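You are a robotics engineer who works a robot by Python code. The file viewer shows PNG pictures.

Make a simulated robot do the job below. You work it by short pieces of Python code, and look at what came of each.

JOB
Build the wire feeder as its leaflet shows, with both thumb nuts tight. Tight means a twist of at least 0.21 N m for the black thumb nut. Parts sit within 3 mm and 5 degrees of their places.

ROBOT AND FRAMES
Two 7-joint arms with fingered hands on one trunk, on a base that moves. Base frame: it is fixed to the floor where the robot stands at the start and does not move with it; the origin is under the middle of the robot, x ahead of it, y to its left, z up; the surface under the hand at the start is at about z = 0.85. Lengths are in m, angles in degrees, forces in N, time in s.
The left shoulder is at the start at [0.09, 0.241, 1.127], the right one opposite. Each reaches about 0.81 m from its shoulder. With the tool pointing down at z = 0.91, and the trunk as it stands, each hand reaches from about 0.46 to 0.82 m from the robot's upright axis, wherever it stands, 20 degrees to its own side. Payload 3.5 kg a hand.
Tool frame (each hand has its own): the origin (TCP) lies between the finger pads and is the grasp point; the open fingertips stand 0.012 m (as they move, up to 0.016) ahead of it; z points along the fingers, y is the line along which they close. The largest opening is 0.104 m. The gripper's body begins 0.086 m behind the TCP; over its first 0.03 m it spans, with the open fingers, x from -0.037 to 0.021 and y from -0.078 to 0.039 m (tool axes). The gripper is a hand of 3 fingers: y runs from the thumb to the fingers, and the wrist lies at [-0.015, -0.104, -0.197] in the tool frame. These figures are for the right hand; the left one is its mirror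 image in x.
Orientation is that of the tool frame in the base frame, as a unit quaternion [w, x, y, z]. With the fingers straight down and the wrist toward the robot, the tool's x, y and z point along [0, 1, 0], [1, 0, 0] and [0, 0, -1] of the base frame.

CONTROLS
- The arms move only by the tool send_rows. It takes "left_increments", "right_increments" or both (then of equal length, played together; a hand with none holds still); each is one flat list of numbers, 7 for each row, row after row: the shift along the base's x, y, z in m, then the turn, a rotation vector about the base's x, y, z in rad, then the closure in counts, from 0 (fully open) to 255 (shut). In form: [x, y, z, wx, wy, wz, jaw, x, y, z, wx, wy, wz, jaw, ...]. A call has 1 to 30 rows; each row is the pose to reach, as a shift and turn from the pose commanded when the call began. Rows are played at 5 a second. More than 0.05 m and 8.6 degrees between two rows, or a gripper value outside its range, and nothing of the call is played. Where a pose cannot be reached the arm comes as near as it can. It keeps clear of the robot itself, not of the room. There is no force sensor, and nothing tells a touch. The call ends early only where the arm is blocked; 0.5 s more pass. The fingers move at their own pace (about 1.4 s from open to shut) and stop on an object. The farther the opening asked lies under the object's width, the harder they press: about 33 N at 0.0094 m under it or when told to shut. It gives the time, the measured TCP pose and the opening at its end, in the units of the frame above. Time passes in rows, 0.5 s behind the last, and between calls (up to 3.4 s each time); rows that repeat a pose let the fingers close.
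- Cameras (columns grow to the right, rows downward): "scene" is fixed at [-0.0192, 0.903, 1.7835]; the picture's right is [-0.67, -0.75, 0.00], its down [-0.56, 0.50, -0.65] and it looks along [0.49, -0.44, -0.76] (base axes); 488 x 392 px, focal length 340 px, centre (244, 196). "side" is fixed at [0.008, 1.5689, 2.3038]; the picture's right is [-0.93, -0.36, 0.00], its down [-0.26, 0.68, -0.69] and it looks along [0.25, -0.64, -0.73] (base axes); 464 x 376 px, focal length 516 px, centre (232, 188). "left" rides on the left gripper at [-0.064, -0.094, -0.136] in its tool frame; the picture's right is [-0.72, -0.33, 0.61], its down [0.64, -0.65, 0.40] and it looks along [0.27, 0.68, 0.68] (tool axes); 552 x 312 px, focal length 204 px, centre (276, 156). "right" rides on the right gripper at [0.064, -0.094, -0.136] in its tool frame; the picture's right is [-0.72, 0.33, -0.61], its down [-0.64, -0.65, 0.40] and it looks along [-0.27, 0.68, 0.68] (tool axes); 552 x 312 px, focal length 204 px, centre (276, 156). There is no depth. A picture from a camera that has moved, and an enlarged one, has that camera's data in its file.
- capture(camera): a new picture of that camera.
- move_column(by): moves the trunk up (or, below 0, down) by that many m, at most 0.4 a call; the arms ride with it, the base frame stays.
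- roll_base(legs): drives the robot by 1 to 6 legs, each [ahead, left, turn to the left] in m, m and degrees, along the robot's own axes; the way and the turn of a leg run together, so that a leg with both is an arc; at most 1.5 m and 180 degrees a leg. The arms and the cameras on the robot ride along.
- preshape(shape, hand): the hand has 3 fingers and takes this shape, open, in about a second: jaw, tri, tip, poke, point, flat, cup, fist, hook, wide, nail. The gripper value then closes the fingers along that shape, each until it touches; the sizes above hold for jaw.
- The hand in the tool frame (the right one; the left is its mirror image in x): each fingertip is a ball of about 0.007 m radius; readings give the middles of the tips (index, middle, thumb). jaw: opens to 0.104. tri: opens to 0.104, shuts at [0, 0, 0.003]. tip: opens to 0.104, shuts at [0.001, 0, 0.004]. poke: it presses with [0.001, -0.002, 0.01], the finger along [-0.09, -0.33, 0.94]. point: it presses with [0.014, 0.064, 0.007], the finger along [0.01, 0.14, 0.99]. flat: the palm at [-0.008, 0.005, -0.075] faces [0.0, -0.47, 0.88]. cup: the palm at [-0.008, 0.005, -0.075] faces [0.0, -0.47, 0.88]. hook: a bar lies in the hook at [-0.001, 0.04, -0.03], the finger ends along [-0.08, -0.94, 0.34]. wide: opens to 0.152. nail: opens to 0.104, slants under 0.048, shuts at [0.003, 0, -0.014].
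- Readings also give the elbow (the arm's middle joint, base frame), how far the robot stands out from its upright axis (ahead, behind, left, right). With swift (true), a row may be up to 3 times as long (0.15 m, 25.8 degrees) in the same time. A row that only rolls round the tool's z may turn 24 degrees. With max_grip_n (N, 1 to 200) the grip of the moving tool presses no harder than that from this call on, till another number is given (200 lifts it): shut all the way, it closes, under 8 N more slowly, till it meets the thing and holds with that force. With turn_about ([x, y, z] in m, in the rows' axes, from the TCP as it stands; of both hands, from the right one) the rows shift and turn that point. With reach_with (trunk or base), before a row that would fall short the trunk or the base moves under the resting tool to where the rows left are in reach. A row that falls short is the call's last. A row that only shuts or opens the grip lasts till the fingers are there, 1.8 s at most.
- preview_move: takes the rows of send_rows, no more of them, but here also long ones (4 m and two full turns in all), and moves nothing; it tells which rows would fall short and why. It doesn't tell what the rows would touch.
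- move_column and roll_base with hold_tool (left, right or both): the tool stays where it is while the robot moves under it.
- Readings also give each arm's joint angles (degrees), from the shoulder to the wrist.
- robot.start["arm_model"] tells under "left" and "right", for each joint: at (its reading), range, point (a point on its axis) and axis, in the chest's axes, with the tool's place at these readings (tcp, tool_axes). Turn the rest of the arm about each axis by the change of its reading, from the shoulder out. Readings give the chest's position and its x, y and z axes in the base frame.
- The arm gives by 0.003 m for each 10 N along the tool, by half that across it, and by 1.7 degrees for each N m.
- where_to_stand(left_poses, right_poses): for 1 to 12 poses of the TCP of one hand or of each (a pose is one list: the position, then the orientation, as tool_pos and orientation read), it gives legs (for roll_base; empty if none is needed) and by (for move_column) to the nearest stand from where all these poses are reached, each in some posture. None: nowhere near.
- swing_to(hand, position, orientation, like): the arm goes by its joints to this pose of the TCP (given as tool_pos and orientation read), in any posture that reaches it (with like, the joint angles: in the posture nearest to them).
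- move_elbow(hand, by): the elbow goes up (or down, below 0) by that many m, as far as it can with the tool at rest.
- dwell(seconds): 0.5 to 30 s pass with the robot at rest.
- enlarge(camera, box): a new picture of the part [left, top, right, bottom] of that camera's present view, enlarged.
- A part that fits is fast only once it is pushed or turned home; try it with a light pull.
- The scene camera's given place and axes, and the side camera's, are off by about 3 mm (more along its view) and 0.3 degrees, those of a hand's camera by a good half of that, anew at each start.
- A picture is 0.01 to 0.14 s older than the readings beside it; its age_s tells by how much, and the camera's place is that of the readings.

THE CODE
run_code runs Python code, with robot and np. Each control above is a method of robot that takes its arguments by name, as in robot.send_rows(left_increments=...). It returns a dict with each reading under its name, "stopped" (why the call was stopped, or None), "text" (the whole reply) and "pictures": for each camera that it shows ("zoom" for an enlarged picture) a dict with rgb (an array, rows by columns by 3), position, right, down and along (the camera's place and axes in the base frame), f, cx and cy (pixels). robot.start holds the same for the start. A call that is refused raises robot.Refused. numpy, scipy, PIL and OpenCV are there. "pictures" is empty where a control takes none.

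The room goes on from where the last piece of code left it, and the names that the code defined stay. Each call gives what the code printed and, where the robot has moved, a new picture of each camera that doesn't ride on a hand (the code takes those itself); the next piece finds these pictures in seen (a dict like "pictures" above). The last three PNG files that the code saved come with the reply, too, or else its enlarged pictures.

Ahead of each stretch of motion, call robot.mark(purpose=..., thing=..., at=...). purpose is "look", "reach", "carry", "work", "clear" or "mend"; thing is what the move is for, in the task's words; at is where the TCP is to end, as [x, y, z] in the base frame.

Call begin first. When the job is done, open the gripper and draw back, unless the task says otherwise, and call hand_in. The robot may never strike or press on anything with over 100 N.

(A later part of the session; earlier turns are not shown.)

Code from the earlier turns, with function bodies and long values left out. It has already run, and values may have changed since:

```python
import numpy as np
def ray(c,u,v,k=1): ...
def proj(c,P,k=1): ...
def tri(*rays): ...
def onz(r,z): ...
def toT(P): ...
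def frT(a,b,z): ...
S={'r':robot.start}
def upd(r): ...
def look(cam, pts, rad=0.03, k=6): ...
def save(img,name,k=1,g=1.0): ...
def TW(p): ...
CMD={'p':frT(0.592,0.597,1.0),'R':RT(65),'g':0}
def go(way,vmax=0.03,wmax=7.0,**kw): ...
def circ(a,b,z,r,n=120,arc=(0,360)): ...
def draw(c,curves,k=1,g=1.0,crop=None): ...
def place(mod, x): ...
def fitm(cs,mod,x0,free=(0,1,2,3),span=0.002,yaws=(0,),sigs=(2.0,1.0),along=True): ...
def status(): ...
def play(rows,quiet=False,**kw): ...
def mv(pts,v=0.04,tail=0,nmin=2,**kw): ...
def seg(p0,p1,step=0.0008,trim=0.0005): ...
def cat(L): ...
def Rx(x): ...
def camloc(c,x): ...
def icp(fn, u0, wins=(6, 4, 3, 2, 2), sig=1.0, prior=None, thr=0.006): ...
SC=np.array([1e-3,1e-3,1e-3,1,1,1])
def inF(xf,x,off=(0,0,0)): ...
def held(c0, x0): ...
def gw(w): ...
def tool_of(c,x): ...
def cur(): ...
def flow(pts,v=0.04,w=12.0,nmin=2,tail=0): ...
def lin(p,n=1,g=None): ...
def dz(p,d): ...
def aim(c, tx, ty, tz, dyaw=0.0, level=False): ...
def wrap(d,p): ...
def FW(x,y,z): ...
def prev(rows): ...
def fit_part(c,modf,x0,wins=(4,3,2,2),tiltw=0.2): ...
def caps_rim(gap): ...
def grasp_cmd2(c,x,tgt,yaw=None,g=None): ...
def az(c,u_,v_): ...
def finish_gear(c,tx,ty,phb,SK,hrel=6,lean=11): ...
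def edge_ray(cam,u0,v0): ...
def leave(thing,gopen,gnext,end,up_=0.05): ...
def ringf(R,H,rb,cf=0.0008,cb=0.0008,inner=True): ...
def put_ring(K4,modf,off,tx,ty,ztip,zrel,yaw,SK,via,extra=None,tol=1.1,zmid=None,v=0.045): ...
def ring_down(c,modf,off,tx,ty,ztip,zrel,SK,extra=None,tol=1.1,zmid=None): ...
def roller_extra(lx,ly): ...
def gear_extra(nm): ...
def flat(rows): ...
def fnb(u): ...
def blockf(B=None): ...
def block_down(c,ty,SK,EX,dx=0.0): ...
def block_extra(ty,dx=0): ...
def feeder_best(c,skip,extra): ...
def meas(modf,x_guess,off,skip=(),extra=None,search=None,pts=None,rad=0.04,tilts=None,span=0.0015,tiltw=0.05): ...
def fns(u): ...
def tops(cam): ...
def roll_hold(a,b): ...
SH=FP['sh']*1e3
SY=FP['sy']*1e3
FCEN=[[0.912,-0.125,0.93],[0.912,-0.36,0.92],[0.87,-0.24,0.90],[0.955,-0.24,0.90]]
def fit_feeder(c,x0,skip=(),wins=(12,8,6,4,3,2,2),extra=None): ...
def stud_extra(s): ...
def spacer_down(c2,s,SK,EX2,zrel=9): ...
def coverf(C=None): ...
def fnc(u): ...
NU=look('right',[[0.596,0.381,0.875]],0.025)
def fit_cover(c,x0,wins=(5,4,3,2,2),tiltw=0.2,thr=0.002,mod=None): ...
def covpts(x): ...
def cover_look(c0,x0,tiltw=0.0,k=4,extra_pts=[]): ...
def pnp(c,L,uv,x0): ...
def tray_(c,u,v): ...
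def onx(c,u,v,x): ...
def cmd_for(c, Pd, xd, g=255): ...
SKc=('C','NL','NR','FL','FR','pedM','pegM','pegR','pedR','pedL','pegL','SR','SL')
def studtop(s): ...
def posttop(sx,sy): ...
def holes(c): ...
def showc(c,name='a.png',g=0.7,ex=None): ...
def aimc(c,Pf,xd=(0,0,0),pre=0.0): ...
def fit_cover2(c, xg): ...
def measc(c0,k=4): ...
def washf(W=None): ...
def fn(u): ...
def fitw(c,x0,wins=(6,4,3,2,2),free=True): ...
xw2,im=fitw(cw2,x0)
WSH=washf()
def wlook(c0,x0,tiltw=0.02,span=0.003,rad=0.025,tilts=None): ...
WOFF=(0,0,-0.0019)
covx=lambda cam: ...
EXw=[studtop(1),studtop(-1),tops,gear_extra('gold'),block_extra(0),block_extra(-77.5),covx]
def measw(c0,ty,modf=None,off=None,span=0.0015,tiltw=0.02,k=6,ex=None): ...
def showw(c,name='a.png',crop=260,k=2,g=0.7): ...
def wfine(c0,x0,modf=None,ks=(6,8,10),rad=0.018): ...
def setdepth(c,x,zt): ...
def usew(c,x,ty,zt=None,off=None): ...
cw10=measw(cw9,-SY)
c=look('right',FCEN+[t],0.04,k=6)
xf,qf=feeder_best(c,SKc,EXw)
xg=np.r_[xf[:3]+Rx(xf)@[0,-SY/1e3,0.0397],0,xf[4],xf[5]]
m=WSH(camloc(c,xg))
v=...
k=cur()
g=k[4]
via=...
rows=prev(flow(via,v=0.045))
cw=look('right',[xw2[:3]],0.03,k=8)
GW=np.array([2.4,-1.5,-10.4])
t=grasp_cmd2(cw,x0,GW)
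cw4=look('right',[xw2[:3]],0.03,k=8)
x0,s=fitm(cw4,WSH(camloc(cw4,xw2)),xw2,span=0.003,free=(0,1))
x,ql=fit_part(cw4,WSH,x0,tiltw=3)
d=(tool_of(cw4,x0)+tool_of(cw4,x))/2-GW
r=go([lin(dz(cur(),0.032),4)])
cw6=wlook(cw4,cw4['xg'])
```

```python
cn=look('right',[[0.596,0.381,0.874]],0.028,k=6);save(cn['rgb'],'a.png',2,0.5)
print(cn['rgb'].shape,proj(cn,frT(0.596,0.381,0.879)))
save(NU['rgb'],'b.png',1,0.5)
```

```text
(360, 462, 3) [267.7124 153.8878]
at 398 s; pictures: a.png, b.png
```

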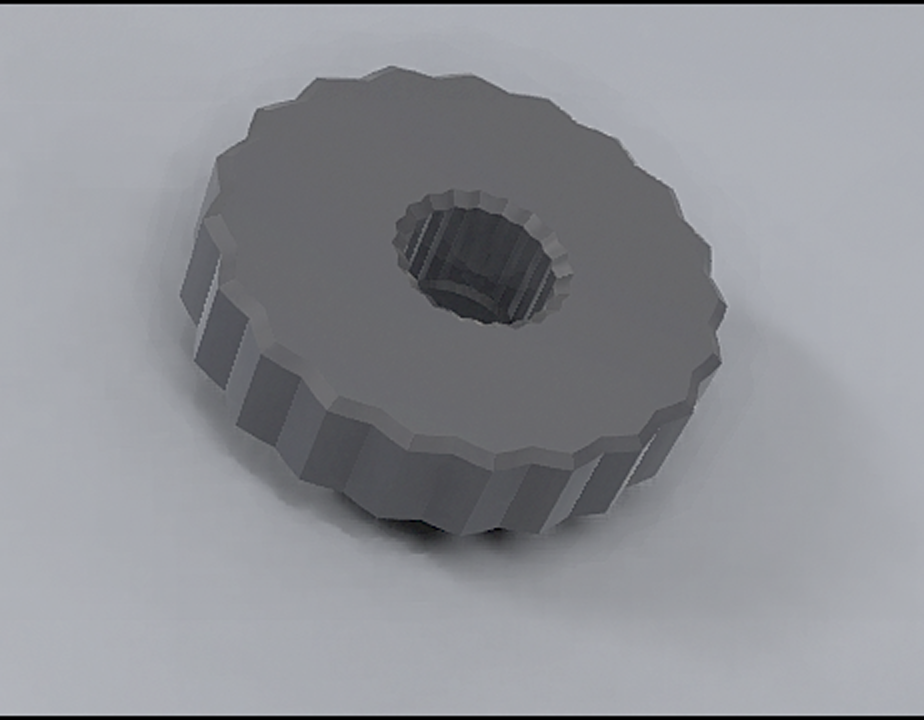

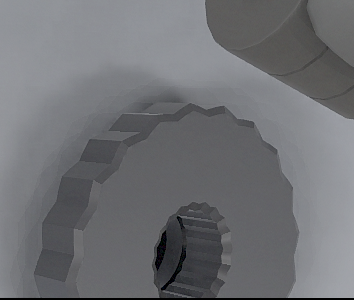

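```python
h=cmd_for(cw6,FW(0,SY,SH+11),(cw6['xg'][3],0,0));print(h)
via=[(0.60,0.265,0.945,0,255),(0.68,0.14,1.012,5,255),(0.82,-0.04,1.012,4,255,h[5]*0.6,h[6]*0.6),(h[0]-0.008,h[1]+0.008,h[2]+0.028,h[3],255,h[5],h[6]),h]
rows=flow(via,v=0.04,tail=1);print(len(rows));r=play(prev(rows));print(r['right_fingertips'])
EXl=[studtop(1),studtop(-1),tops,gear_extra('gold'),block_extra(0),block_extra(77.5),covx]
cw7=measw(cw6,SY,ex=EXl);x,cf_=wfine(cw7,cw7['xg'],ks=(8,10));usew(cw7,x,SY,-9.3);showw(cw7,crop=150,k=3);showw(cw7,'b.png',None,1)
```

```text
[  0.9124  -0.1348   0.9542  -0.3465 255.       1.8288  -2.4264]
19
t 402.4 tcp [ 0.9121 -0.1354  0.9555] err [-0.3 -0.6  1.3] rot [ 0.07 -0.16 -0.49] w 0.0099 elb [ 0.61 -0.36  1.13] q [122, 90, -106, 104, 59, -71, 60]
[[0.0042, 0.0104, -0.0123], [-0.0076, -0.004, -0.0538], [0.0026, -0.0147, -0.0152]]
feeder [ 0.912  -0.2436  0.896   0.1368 -0.0824 -0.0495] (0.23, 0.73) | part vs stud top [-3.69  2.01 12.29  3.19  2.75 -2.19] (0.49, 0.45) tool [  2.4  -3.5 -11.8] moved in hand [-2.1  1.2  2.7  3.3  2.7 -2.1]
8 1.0 [ 1.62 -2.13 -9.93] [ 1.2 -2.7] (0.49, 0.34)
8 1.5 [  2.02  -2.81 -10.91] [ 2.3 -2.1] (0.42, 0.46)
10 1.0 [  1.71  -2.29 -10.15] [ 1.3 -2.5] (0.5, 0.26)
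10 1.5 [ 1.57 -2.1  -9.87] [ 1.4 -3. ] (0.44, 0.28)
  part vs stud top [-1.79  0.87  9.86  3.21  1.43 -2.58] tool [ 1.3 -1.7 -9.3]
at 402 s; pictures: scene, side, a.png, b.png
```

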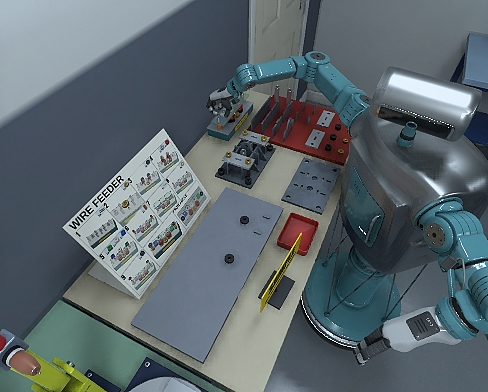

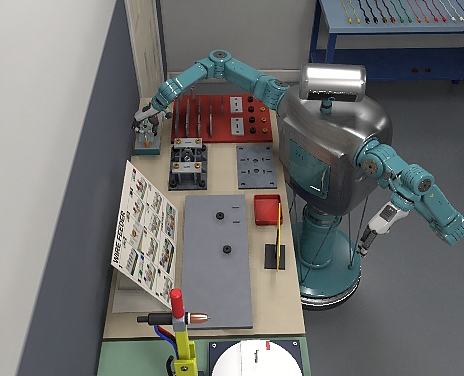

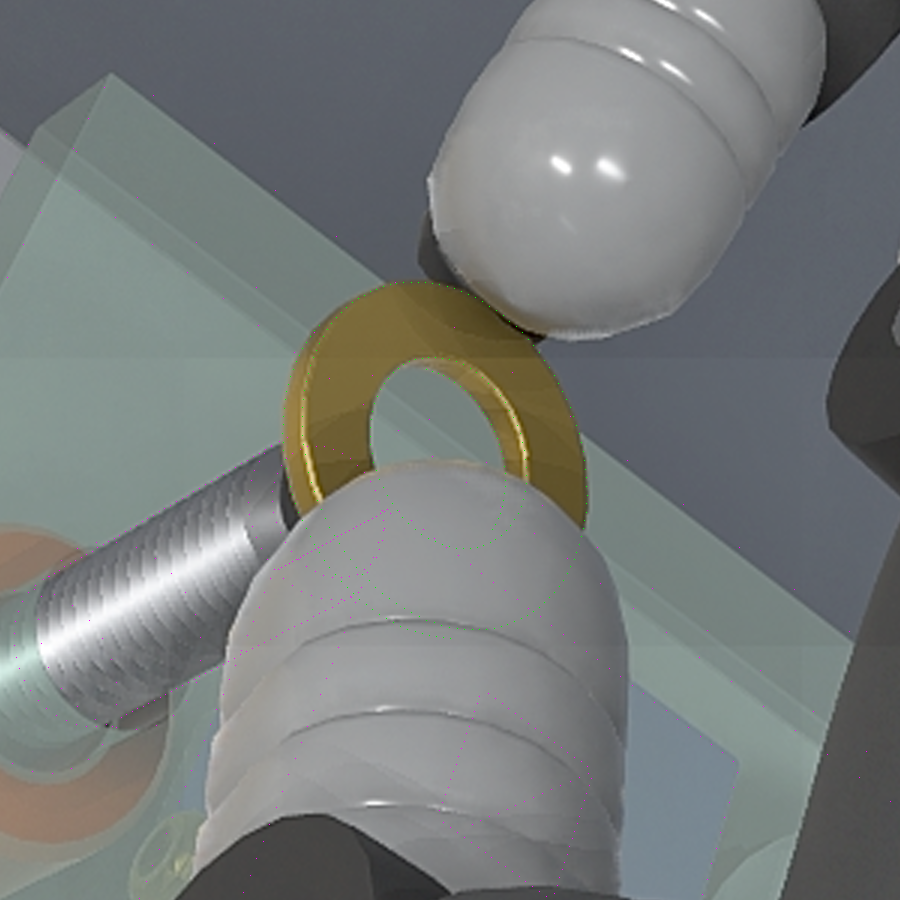

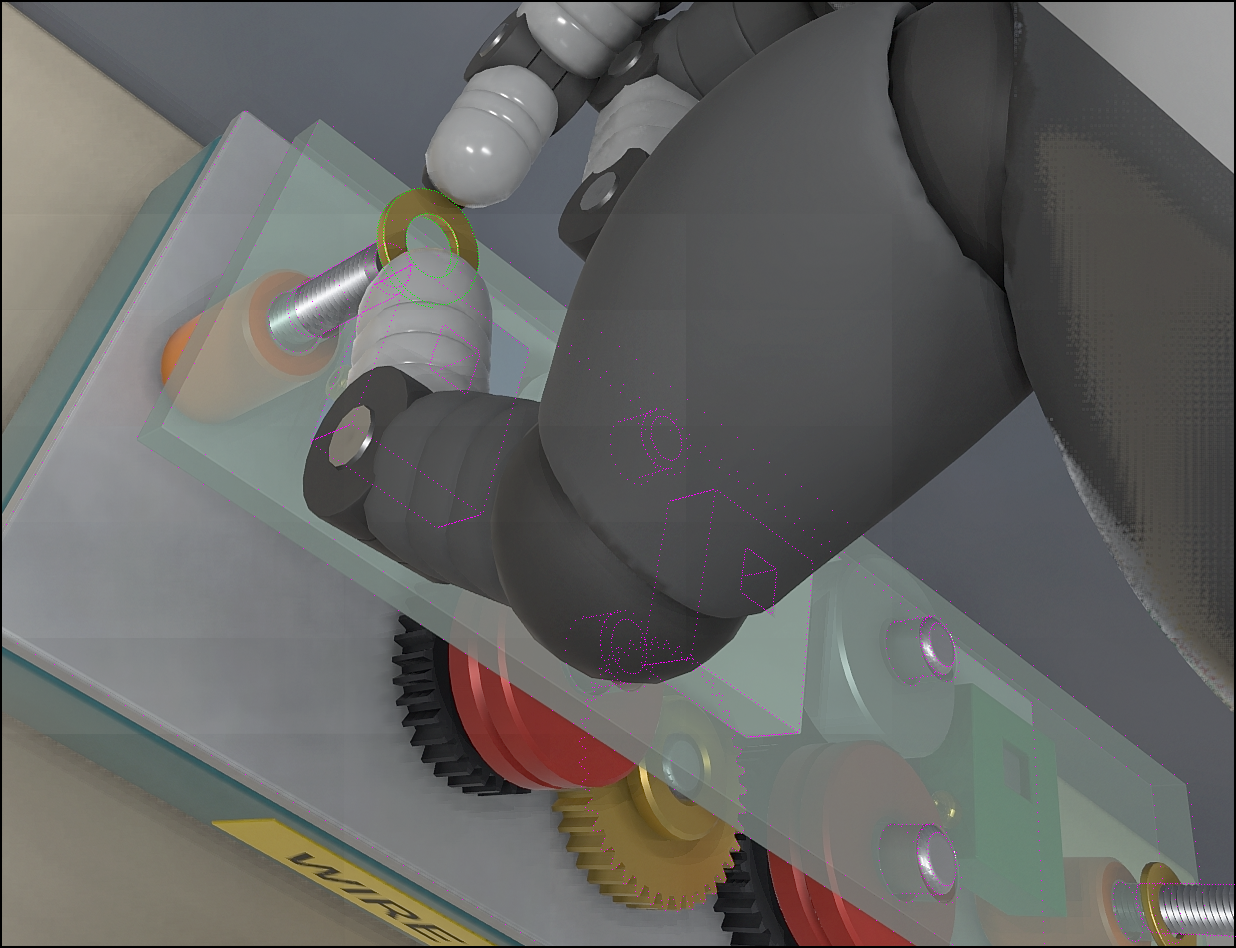

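```python
usew(cw7,x,SY,-9.6)
t=aim(cw7,0,SY,SH+1.8,0,level=True);go([lin(dz(t,0.003),1),lin(t,1)])
cw8=measw(cw7,SY,ex=EXl);x,cf_=wfine(cw8,cw8['xg'],ks=(8,10));usew(cw8,x,SY,-9.6);showw(cw8,crop=150,k=3)
```

```text
part vs stud top [-2.02  1.02 10.16  3.21  1.43 -2.58] tool [ 1.4 -1.9 -9.6]
t 403.0 tcp [ 0.9137 -0.1367  0.9459] err [-0.5 -0.6  0.1] rot [ 0.1  -0.23 -0.06] w 0.0099 elb [ 0.62 -0.36  1.13] q [121, 88, -106, 101, 61, -71, 58]
feeder [ 0.911  -0.2444  0.8961  0.0722 -0.1479 -0.0871] (0.2, 0.78) | part vs stud top [-1.38  1.55  3.58  1.2   1.65  1.46] (0.46, 0.34) tool [  2.6  -3.7 -12.2] moved in hand [-1.8  1.2  2.6 -2.6  1.4  1.5]
8 1.0 [  2.21  -3.1  -11.37] [1.  1.5] (0.48, 0.3)
8 1.5 [  2.57  -3.69 -12.18] [1.7 1.8] (0.43, 0.29)
10 1.0 [  2.11  -2.94 -11.17] [1.  1.5] (0.47, 0.33)
10 1.5 [  2.25  -3.18 -11.49] [1.3 1.6] (0.43, 0.33)
  part vs stud top [0.51 0.26 0.97 1.2  1.31 1.65] tool [ 1.3 -1.8 -9.6]
at 403 s; pictures: scene, side, a.png
```

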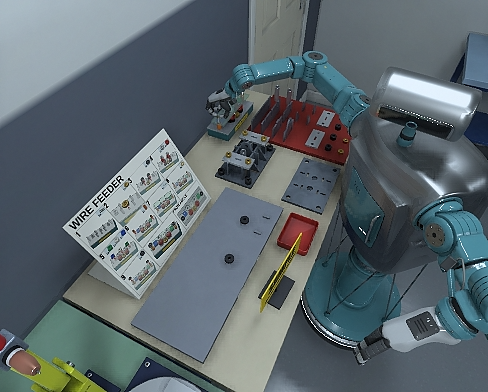

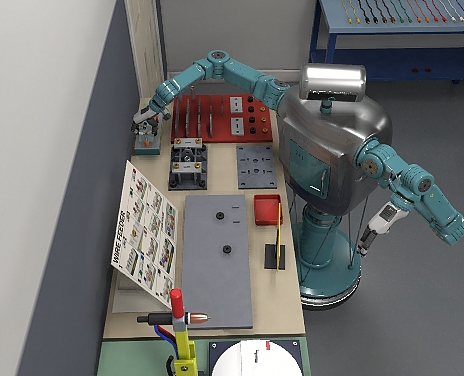

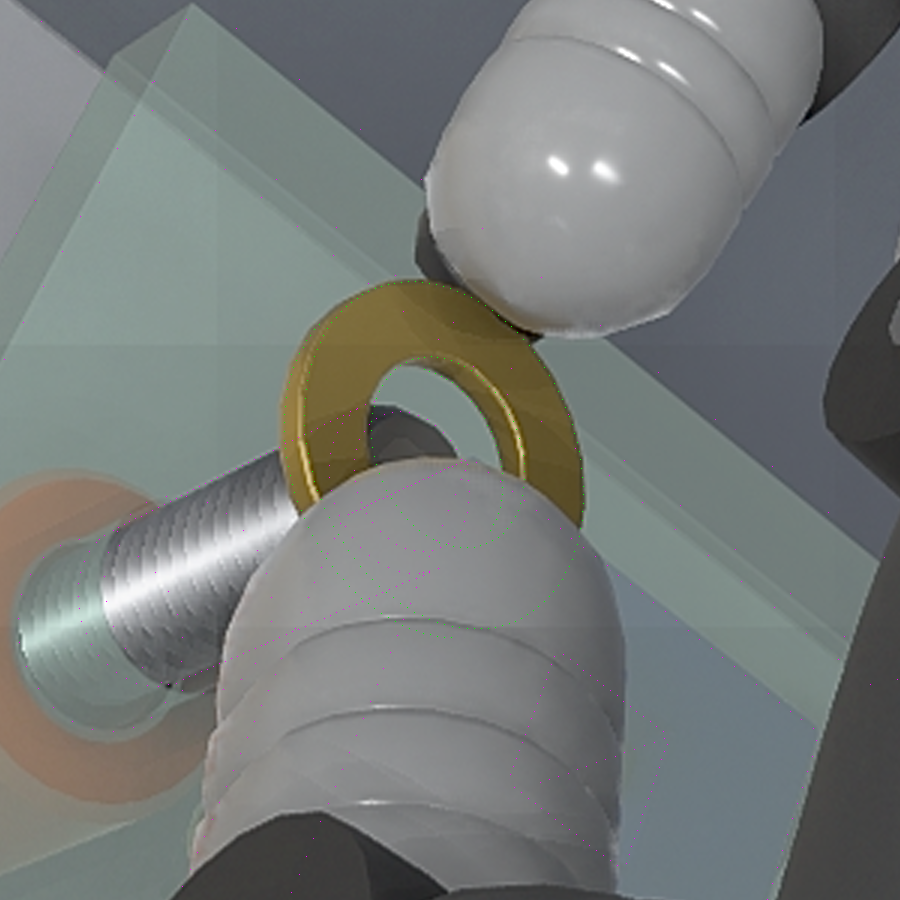

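```python
usew(cw8,x,SY,-9.9)
go([lin(aim(cw8,0,SY,SH,0),1),lin(aim(cw8,0,SY,SH-4,0),2)])
cw10=measw(cw8,SY,ex=EXl);x,cf_=wfine(cw10,cw10['xg'],ks=(8,));usew(cw10,x,SY,-9.9);showw(cw10,crop=150,k=3);print(S['r']['right_fingertips'])
```

```text
part vs stud top [0.29 0.41 1.27 1.2  1.31 1.65] tool [ 1.5 -2.  -9.9]
t 403.9 tcp [ 0.9129 -0.1368  0.9404] err [-1.  -0.3 -0.1] rot [ 0.16 -0.33 -0.06] w 0.01 elb [ 0.62 -0.36  1.13] q [120, 88, -107, 101, 60, -70, 58]
feeder [ 0.9105 -0.244   0.8968  0.1509 -0.2735 -0.1269] (0.22, 0.73) | part vs stud top [-1.97  1.04 -1.63 11.07 -5.06 -1.61] (0.26, 0.66) tool [  2.7  -3.8 -12.7] moved in hand [-1.8  1.2  2.8  9.8 -6.4 -3.3]
8 1.0 [  2.4   -3.22 -12.03] [-3.5 -4.2] (0.27, 0.47)
8 1.5 [  1.61  -1.93 -10.36] [-7.  -4.1] (0.26, 0.4)
  part vs stud top [ 0.26 -0.33 -4.46 11.19 -4.97 -3.97] tool [ 1.4 -1.6 -9.9]
[[0.0042, 0.0104, -0.0123], [-0.0076, -0.004, -0.0538], [0.0026, -0.0147, -0.0152]]
at 404 s; pictures: scene, side, a.png
```

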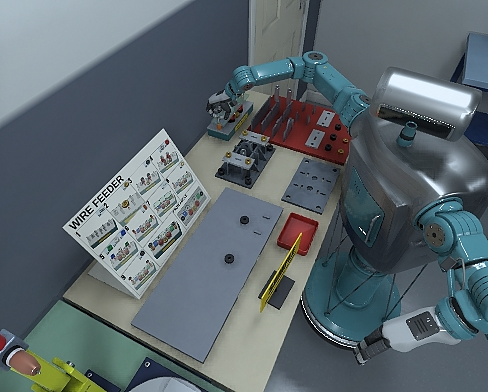

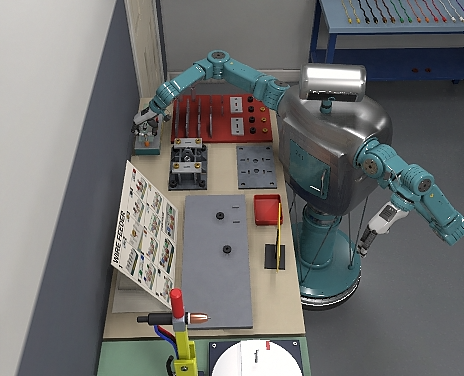

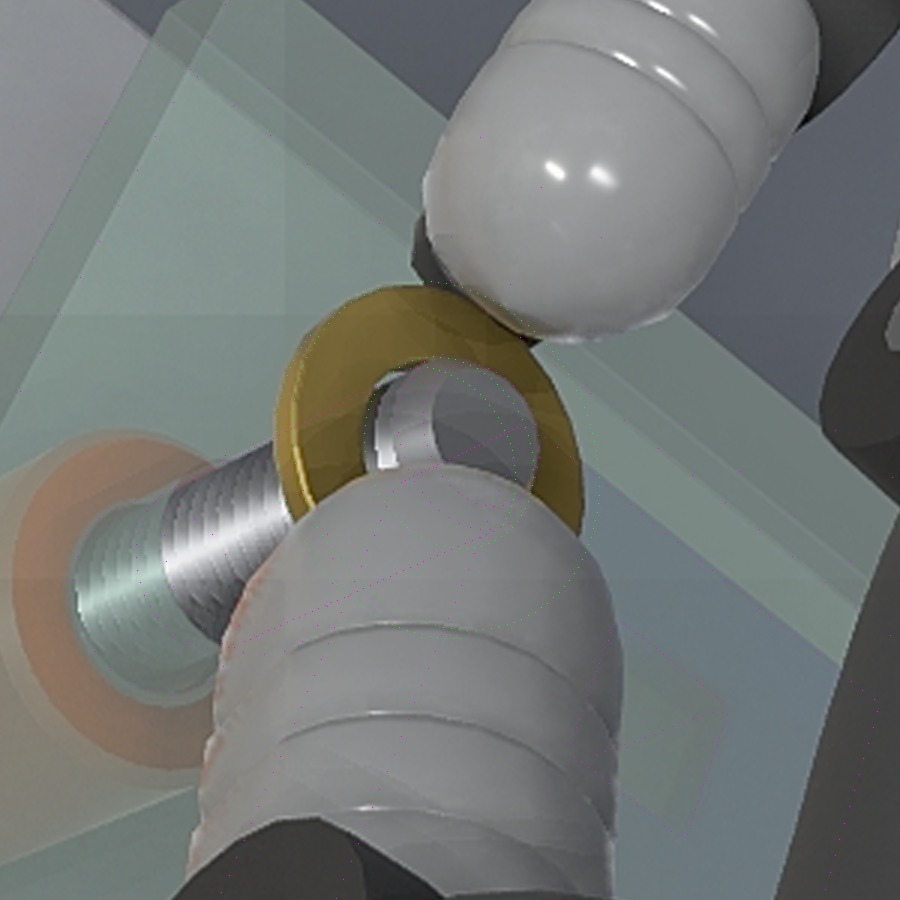

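```python
k=cur();d=(cw10['rel'][2]-40)/1000
go([lin(dz(k,-d),4)]);print(S['r']['right_fingertips'])
go([lin(cur(),1,gw(0.026))])
def wseat(s,ex):
    t=toT(np.array(S['r']['right_tool_pos']));c=look('right',FCEN+[t],0.04,k=6)
    xf,qf=feeder_best(c,SKc,ex);c.update(xf=xf,skip=SKc,ex=ex,modf=WSH)
    xg=np.r_[xf[:3]+Rx(xf)@[0,s*SY/1e3,0.0397],0,xf[4],xf[5]];m=WSH(camloc(c,xg))
    v,ql=icp(lambda v:[(c,*place(m,xg+v*SC))],np.zeros(6),(6,4,3,2,2),prior=lambda v:np.r_[v[:2]*10,v[2]*0.02,v[3],v[4:]*0.3]);c['xg']=xg+v*SC;print('washer bottom in feeder',np.round(inF(xf,c['xg'],WOFF),2),ql);showw(c,crop=150,k=3);return c
CST2=wseat(1,EXl)
```

```text
t 405.1 tcp [ 0.9124 -0.1358  0.9283] err [-1.5  0.6 -0.4] rot [ 0.16 -0.33 -0.06] w 0.0099 elb [ 0.62 -0.36  1.13] q [119, 88, -107, 101, 60, -68, 60]
[[0.0037, 0.0125, -0.0128], [-0.0076, -0.004, -0.0538], [0.0026, -0.0147, -0.0152]]
t 406.2 tcp [ 0.9134 -0.1349  0.9296] err [-0.4  1.6  0.9] rot [ 0.16 -0.33 -0.06] w 0.0251 elb [ 0.62 -0.36  1.13] q [119, 88, -107, 101, 60, -68, 60]
washer bottom in feeder [ -0.52 108.75  37.55  -0.09   0.83   0.96] (0.46, 0.39)
at 406 s; pictures: scene, side, a.png
```

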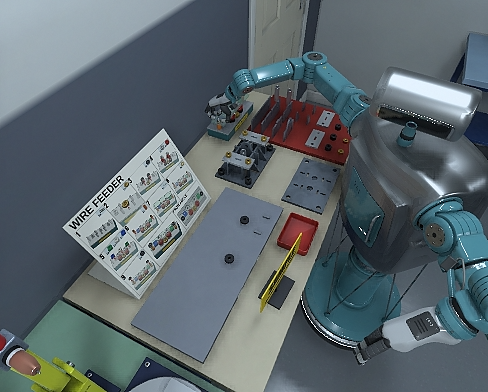

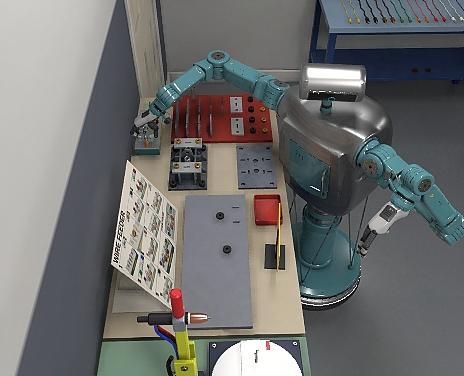

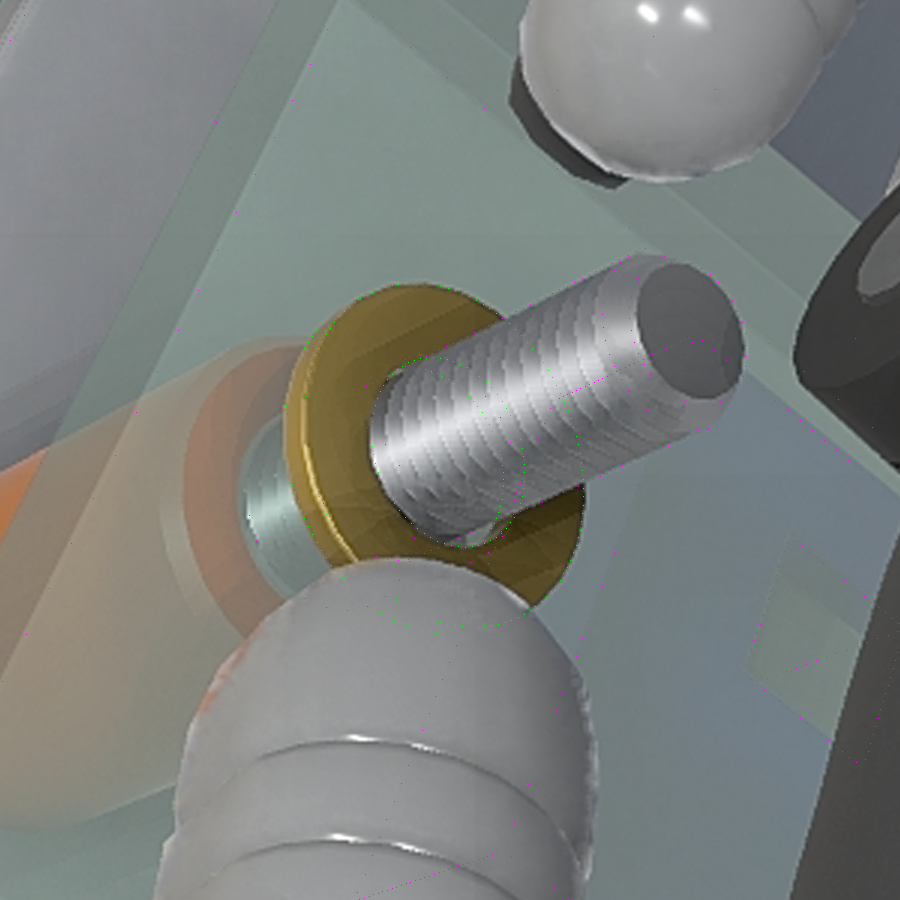

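```python
k=cur();g=k[4]
robot.mark(purpose='clear',thing='brass washer',at=frT(0.88,-0.10,1.0).tolist())
via=[(k[0],k[1],k[2]+0.035,k[3],g,k[5],k[6]),(0.85,-0.07,1.01,4,gw(0.04),0,0),(0.70,0.11,1.012,8,gw(0.08)),(0.63,0.21,0.975,10,0),(0.617,0.229,0.935,10,0)]
rows=prev(flow(via,v=0.045));print(len(rows))
robot.mark(purpose='reach',thing='black thumb nut',at=frT(0.617,0.229,0.878).tolist())
play(rows)
r=upd(robot.preshape(shape='tri',hand='right'));status();print(r['right_fingertips'])
cn1=look('right',[[0.617,0.229,0.874]],0.028,k=8);save(cn1['rgb'],'a.png',2,0.5)
cn2=look('right',[[0.596,0.381,0.874]],0.028,k=8);save(cn2['rgb'],'b.png',2,0.5)
b=robot.capture(camera='right')['pictures']['right'];save(b['rgb'],'c.png',2,0.8)
```

```text
15
t 409.6 tcp [0.6178 0.2295 0.9334] err [ 0.8  0.5 -1.6] rot [ 0.3 -0.2 -0.4] w 0.0913 elb [ 0.67 -0.03  1.18] q [115, 22, -101, 114, 67, -98, 121]
t 410.9 tcp [0.6179 0.2292 0.9337] err [ 0.9  0.2 -1.3] rot [ 0.3 -0.2 -0.4] w 0.0957 elb [ 0.67 -0.03  1.18] q [115, 22, -101, 114, 67, -98, 121]
[[0.0082, 0.0567, 0.0034], [-0.0099, 0.0552, 0.0032], [-0.0005, -0.0587, 0.0021]]
at 419 s; pictures: scene, side, a.png, b.png, c.png
```

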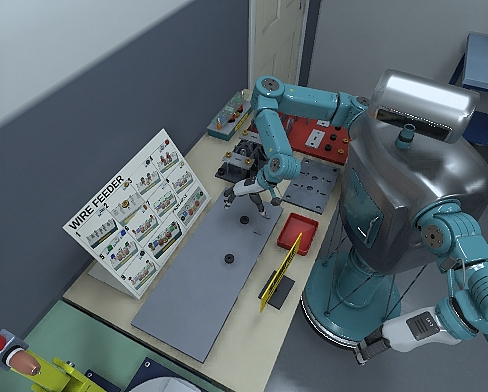

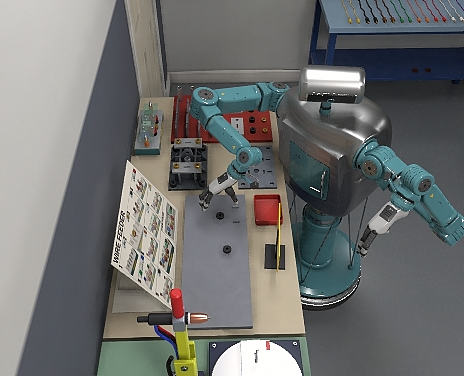

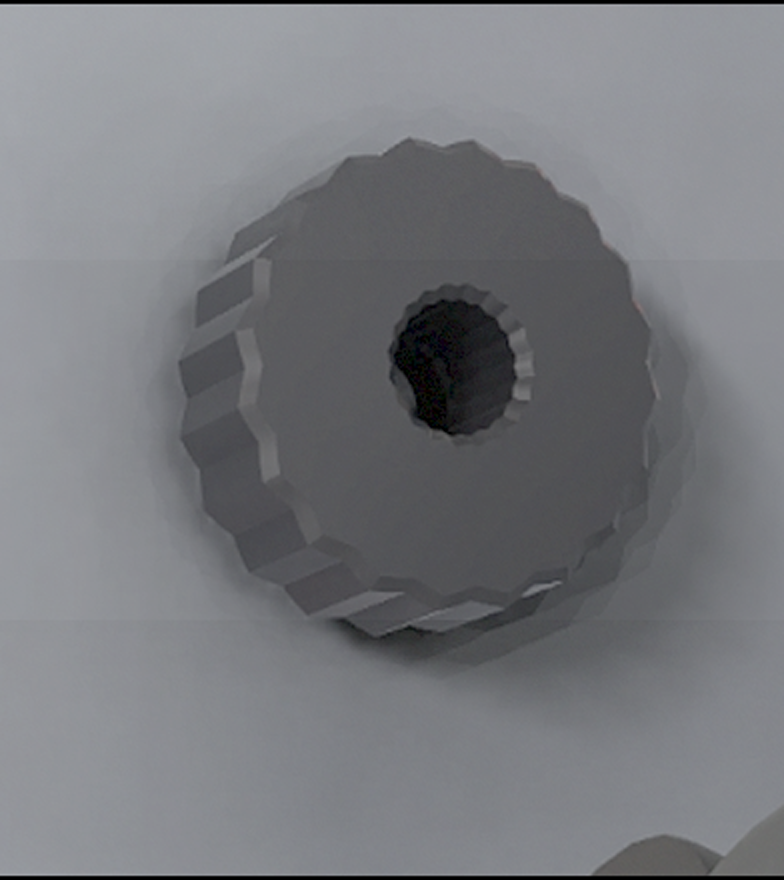

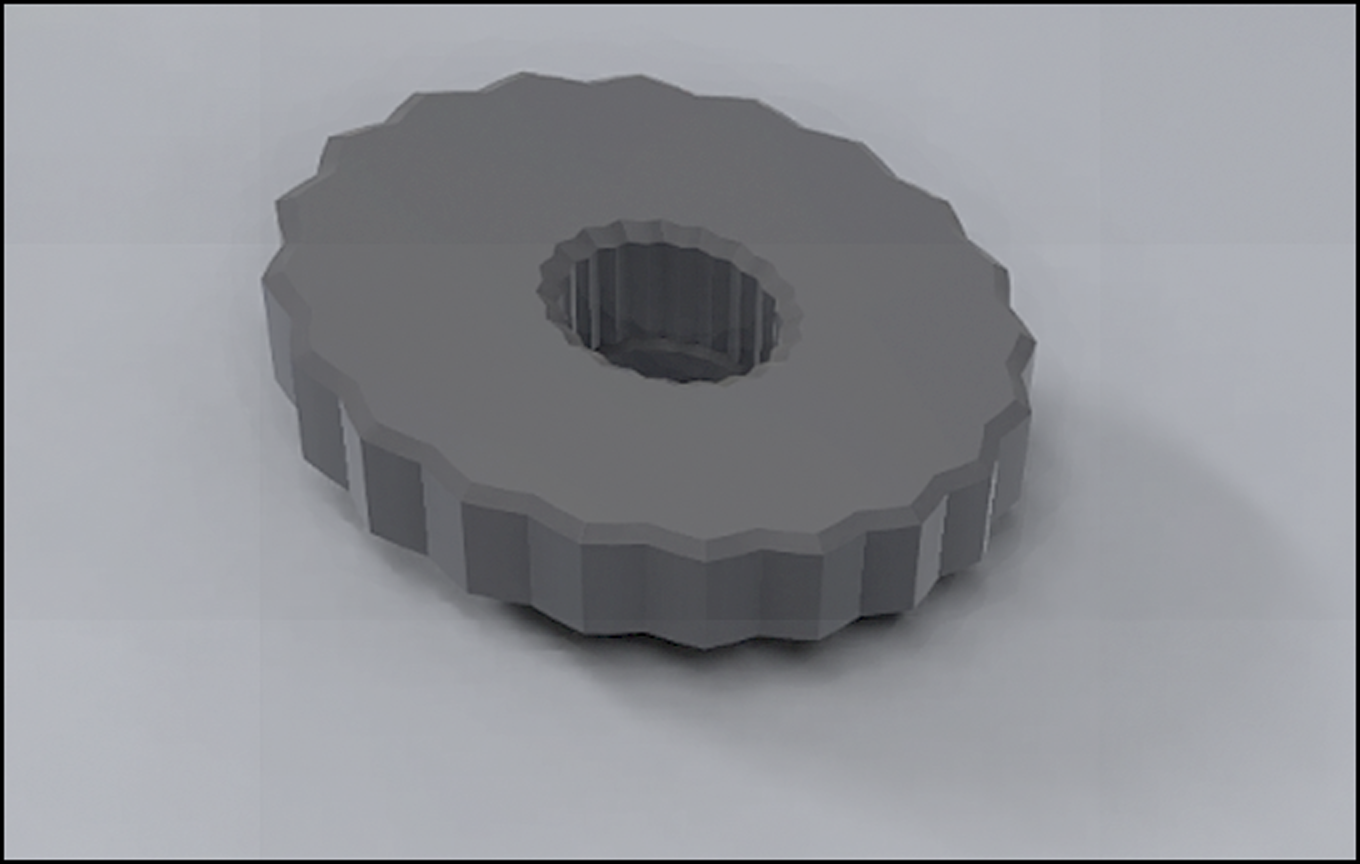

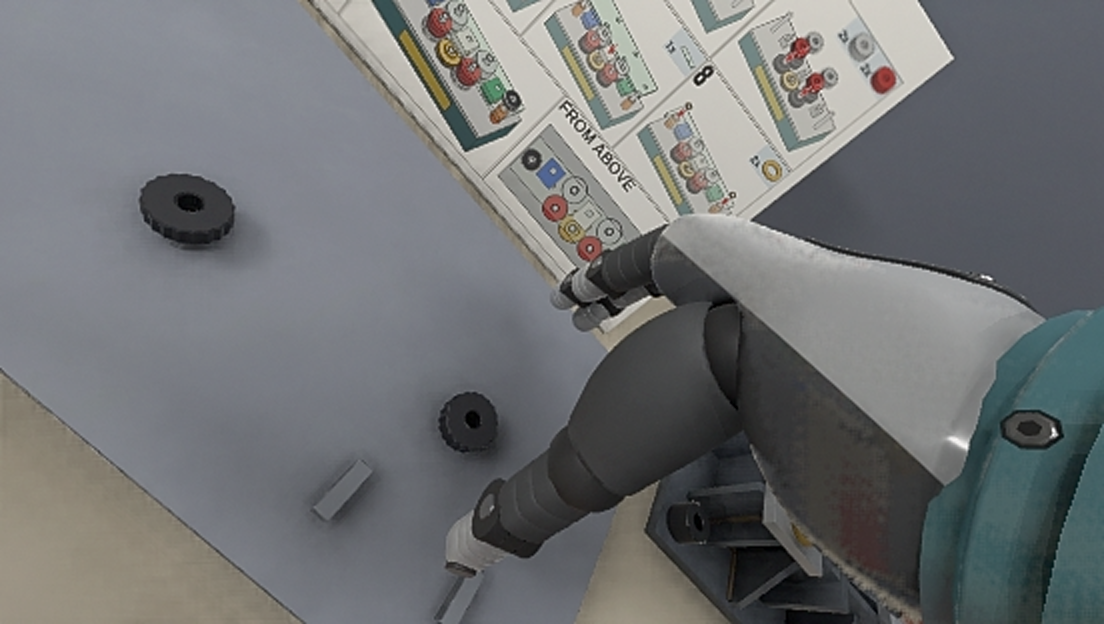

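```python
NP=dict(Ro=0.016,Ri=0.0151,T=0.009,cf=0.0008,rb=0.0042,H=0.016)
def nutf(N=None,hole=True):
    def f(cam):
        P=N or NP;Ro,Ri,T,cf=P['Ro'],P['Ri'],P['T'],P['cf'];L=[]
        an=np.radians(np.arange(41)*9);rr=np.where(np.arange(41)%2==0,Ro,Ri);V=np.stack([rr*np.cos(an),rr*np.sin(an)],1)
        for i in range(40):
            p,q=V[i],V[i+1];n=np.array([q[1]-p[1],p[0]-q[0]]);n/=np.linalg.norm(n);m=(p+q)/2;d=cam[:2]-m
            a_,b_=p+(q-p)*0.15,p+(q-p)*0.85
            L.append(seg([*a_,-cf],[*b_,-cf],5))
            rad=m/np.linalg.norm(m)
            if d@rad/np.linalg.norm(d)>0.2:
                L.append(seg([*a_,-T+cf],[*b_,-T+cf],5))
                s=1-cf/Ro;L.append(seg([*(a_*s),0],[*(b_*s),0],3))
        if hole:
            a0=np.degrees(np.arctan2(cam[1],cam[0]))
            L+=[circ(0,0,-cf,P['rb'],30,(a0+110,a0+250)),circ(0,0,0,P['rb']+cf,30)]
        return cat(L)
    return f
pa=tri([ray(cn,482/2,258/2),ray(cn2,670/2,302/2)]) if False else None
```

```text
at 419 s; pictures: none, as the robot has not moved
```

```python
P,e=tri(ray(cn,482/2,258/2),ray(cn2,670/2,302/2));print(toT(P),e)
x0=np.r_[toT(P),0,0,0]
v1=toT(onz(ray(cn2,706/2,562/2),x0[2]-0.0008));v2=toT(onz(ray(cn2,525/2,72/2),x0[2]-0.0008));print(np.linalg.norm((v1-x0[:3])[:2]),np.linalg.norm((v2-x0[:3])[:2]))
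x0[3]=wrap(np.degrees(np.arctan2(v1[1]-x0[1],v1[0]-x0[0])),18)
NP['Ro']=np.linalg.norm((v1-x0[:3])[:2]);NP['Ri']=NP['Ro']-0.0009;NP['T']=0.008
keys=['Ro','Ri','T','cf','rb']
def fn(u):
    N=dict(NP);N.update({k_:NP[k_]+u[4+i]/1e3 for i,k_ in enumerate(keys)})
    x=x0+np.r_[u[:4],0,0]*SC
    return [(cn,*place(nutf(N)(camloc(cn,x0)),x+np.r_[u[9:12]/1e3,0,0,0])),(cn2,*place(nutf(N)(camloc(cn2,x0)),x))]
u,ql=icp(fn,np.zeros(12),wins=(10,8,6,4,3,2,2),prior=lambda v:np.r_[v[:9]*0.02,v[9:]*2],thr=0.003);print(np.round(u,2),ql)
print(x0+np.r_[u[:4],0,0]*SC,{k_:round(NP[k_]*1e3+u[4+i],2) for i,k_ in enumerate(keys)})
o=fn(u);save(draw(cn,[o[0][1]],2,0.5),'a.png');save(draw(cn2,[o[1][1]],2,0.5),'b.png')
```

```text
[0.5942 0.3845 0.8821] [9.976463797419393e-05, 9.976463797407991e-05]
0.015253192792889485 0.014787881178944872
[-0.08 -0.19  0.08 -0.27 -0.14  0.02  2.06  0.01  0.11 -0.09  0.08  0.42] (0.89, 0.24)
[0.5941 0.3843 0.8821 4.7391 0.     0.    ] {'Ro': np.float64(15.11), 'Ri': np.float64(14.37), 'T': np.float64(10.06), 'cf': np.float64(0.81), 'rb': np.float64(4.31)}
at 419 s; pictures: a.png, b.png
```

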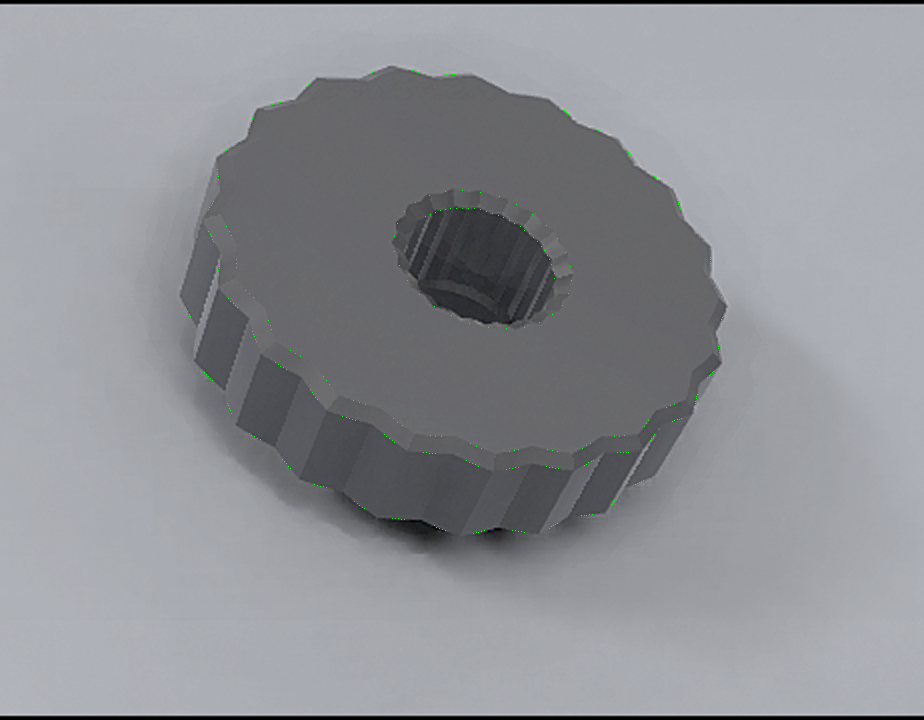

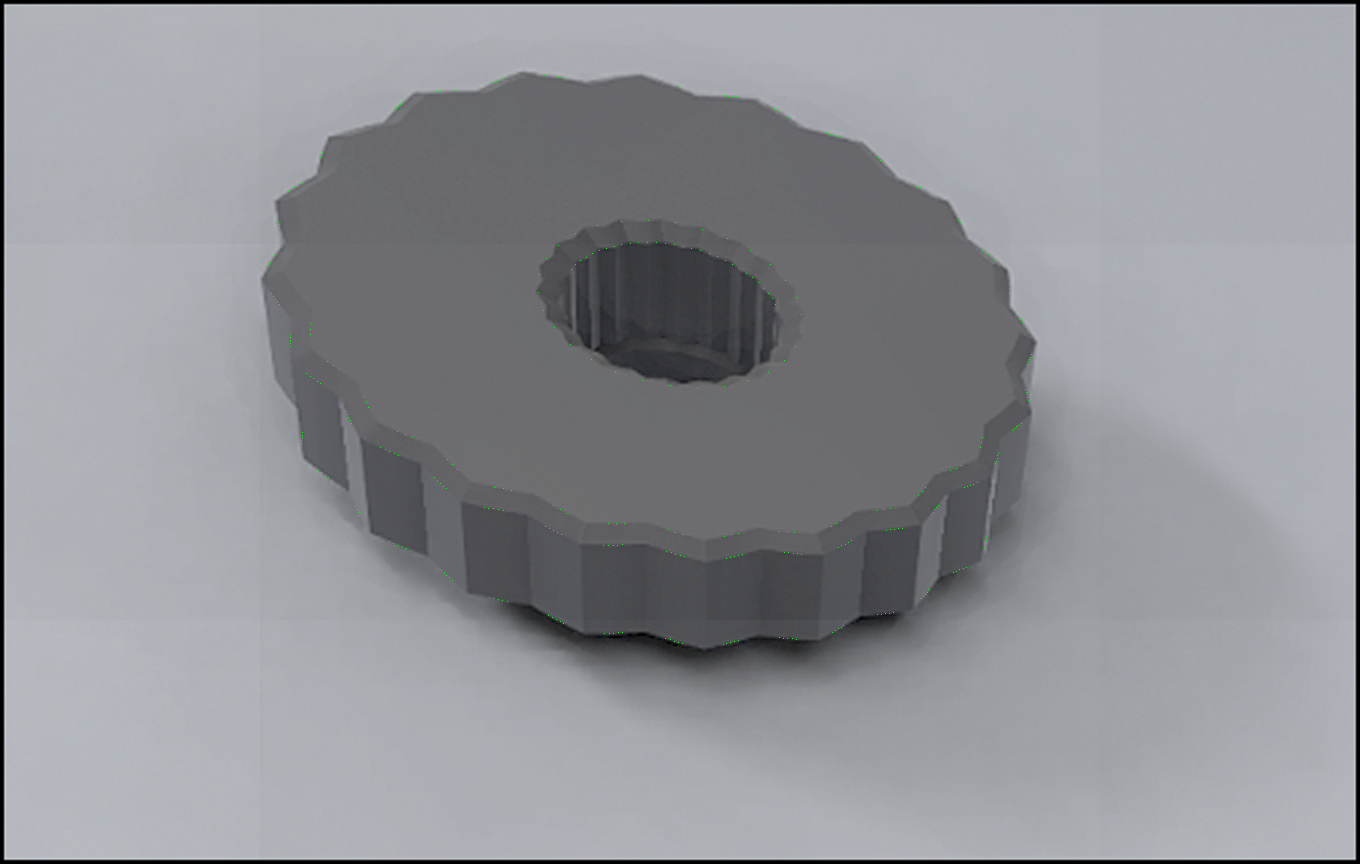

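```python
NP=dict(Ro=0.01503,Ri=0.01429,T=0.010,cf=0.0008,rb=0.00429,H=0.016);NUT=nutf();NOFF=(0,0,-0.016)
def nfit(c,x0,span=0.003,free=(0,1,3),tiltw=0.05,yaws=np.arange(-9,9,3),wins=(6,4,3,2,2)):
    x,s=fitm(c,NUT(camloc(c,x0)),x0,span=span,yaws=x0[3]*0+yaws,free=free)
    m=NUT(camloc(c,x));v,ql=icp(lambda v:[(c,*place(m,x+v*SC))],np.zeros(6),wins,prior=lambda v:np.r_[v[:4]*0.03,(x[4:]+v[4:])*tiltw],thr=0.003)
    return x+v*SC,ql
x0=np.r_[toT(onz(ray(cn1,461/2,364/2),0.8824)),0,0,0]
xn,ql=nfit(cn1,x0,tiltw=1);print(xn,ql,tool_of(cn1,xn))
GN=np.array([-0.7,-1.5,-2.0])
t=grasp_cmd2(cn1,xn,GN,yaw=10,g=gw(0.043));print(t)
mv([dz(t,0.025),dz(t,0.008),t],v=0.015,tail=1);print(S['r']['right_fingertips'])
cn3=look('right',[xn[:3]],0.04,k=8);xn3,ql=nfit(cn3,xn,tiltw=1,yaws=np.array([-2,0,2]));print(xn3,ql,tool_of(cn3,xn3))
cn3.update(xg=xn3,modf=NUT);save(draw(cn3,[place(NUT(camloc(cn3,xn3)),xn3)[0]],1,0.5),'a.png')
```

```text
[ 0.6161  0.2321  0.8835 -0.612  -0.0609  0.0406] (0.81, 0.24) [ 2.4303 -0.7098 50.7885]
[  0.6172   0.2322   0.8822  10.     149.5673   0.       0.    ]
t 422.2 tcp [0.6176 0.2343 0.8823] err [0.4 2.1 0.1] rot [ 0.3 -0.2 -0.4] w 0.0432 elb [ 0.67 -0.02  1.15] q [109, 20, -105, 112, 60, -96, 123]
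[[0.0092, 0.0282, 0.0046], [-0.0106, 0.0284, 0.0041], [-0.0002, -0.0291, 0.0034]]
[ 0.6151  0.2327  0.8834 -0.5515 -0.1314 -0.0348] (0.78, 0.25) [-1.3414 -1.109  -1.5078]
at 422 s; pictures: scene, side, a.png
```

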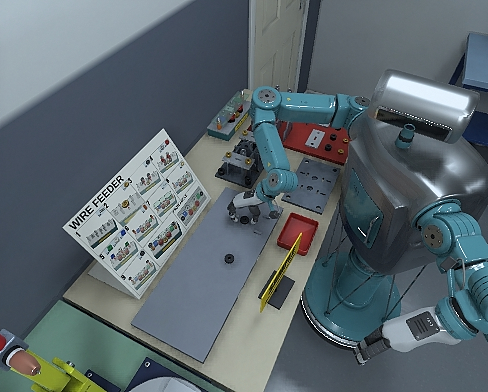

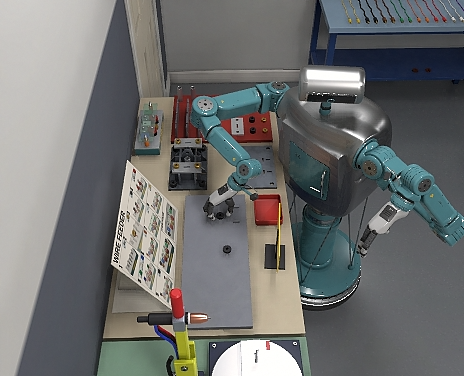

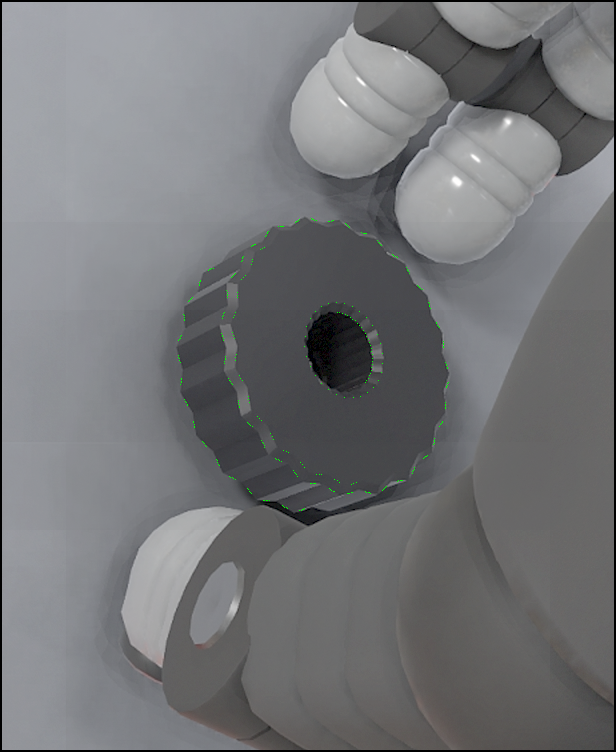

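```python
r=go([lin(cur(),1,255)],max_grip_n=7.5);print(r['right_fingertips'])
robot.mark(purpose='carry',thing='black thumb nut',at=[float(v) for v in TW(FW(0,SY,70))])
r=go([lin(dz(cur(),0.032),4)]);print(r['right_fingertips'])
def nlook(c0,x0,span=0.003,yaws=np.arange(-9,9,3),rad=0.04,name='a.png'):
    g=held(c0,x0);b=robot.capture(camera='right')['pictures']['right']
    c=look('right',[g(b)[:3]],rad,k=8);xg=g(c)
    x,ql=nfit(c,xg,span=span,free=(0,1,2,3,4,5),tiltw=0.0,yaws=yaws);print('nut',np.round(x,4),ql,'tool',np.round(tool_of(c,x),1),'moved in hand',np.round((x-xg)/SC,1))
    c.update(xg=x,modf=NUT,qg=ql);save(draw(c,[place(NUT(camloc(c,x)),x)[0]],1,0.5),name);return c
cn4=nlook(cn3,xn3)
```

```text
t 423.6 tcp [0.6177 0.2342 0.8824] err [0.4 2.  0.2] rot [ 0.3 -0.2 -0.4] w 0.0253 elb [ 0.67 -0.02  1.15] q [109, 20, -105, 112, 60, -96, 123]
[[0.008, 0.0177, 0.0032], [-0.0087, 0.0188, 0.0041], [-0.0005, -0.0209, 0.0026]]
t 424.9 tcp [0.616  0.2324 0.9161] err [-1.2  0.2  1.9] rot [ 0.3 -0.2 -0.4] w 0.0257 elb [ 0.67 -0.03  1.17] q [113, 21, -103, 113, 64, -98, 122]
[[0.0091, 0.0166, 0.0031], [-0.0087, 0.0188, 0.0041], [0.0007, -0.0209, 0.0026]]
nut [ 0.6141  0.2318  0.9162 -4.6803  1.8794  0.527 ] (0.57, 0.24) tool [-1.1 -1.7 -1.6] moved in hand [-0.6  0.1  0.1 -4.   2.   0.5]
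at 425 s; pictures: scene, side, a.png
```

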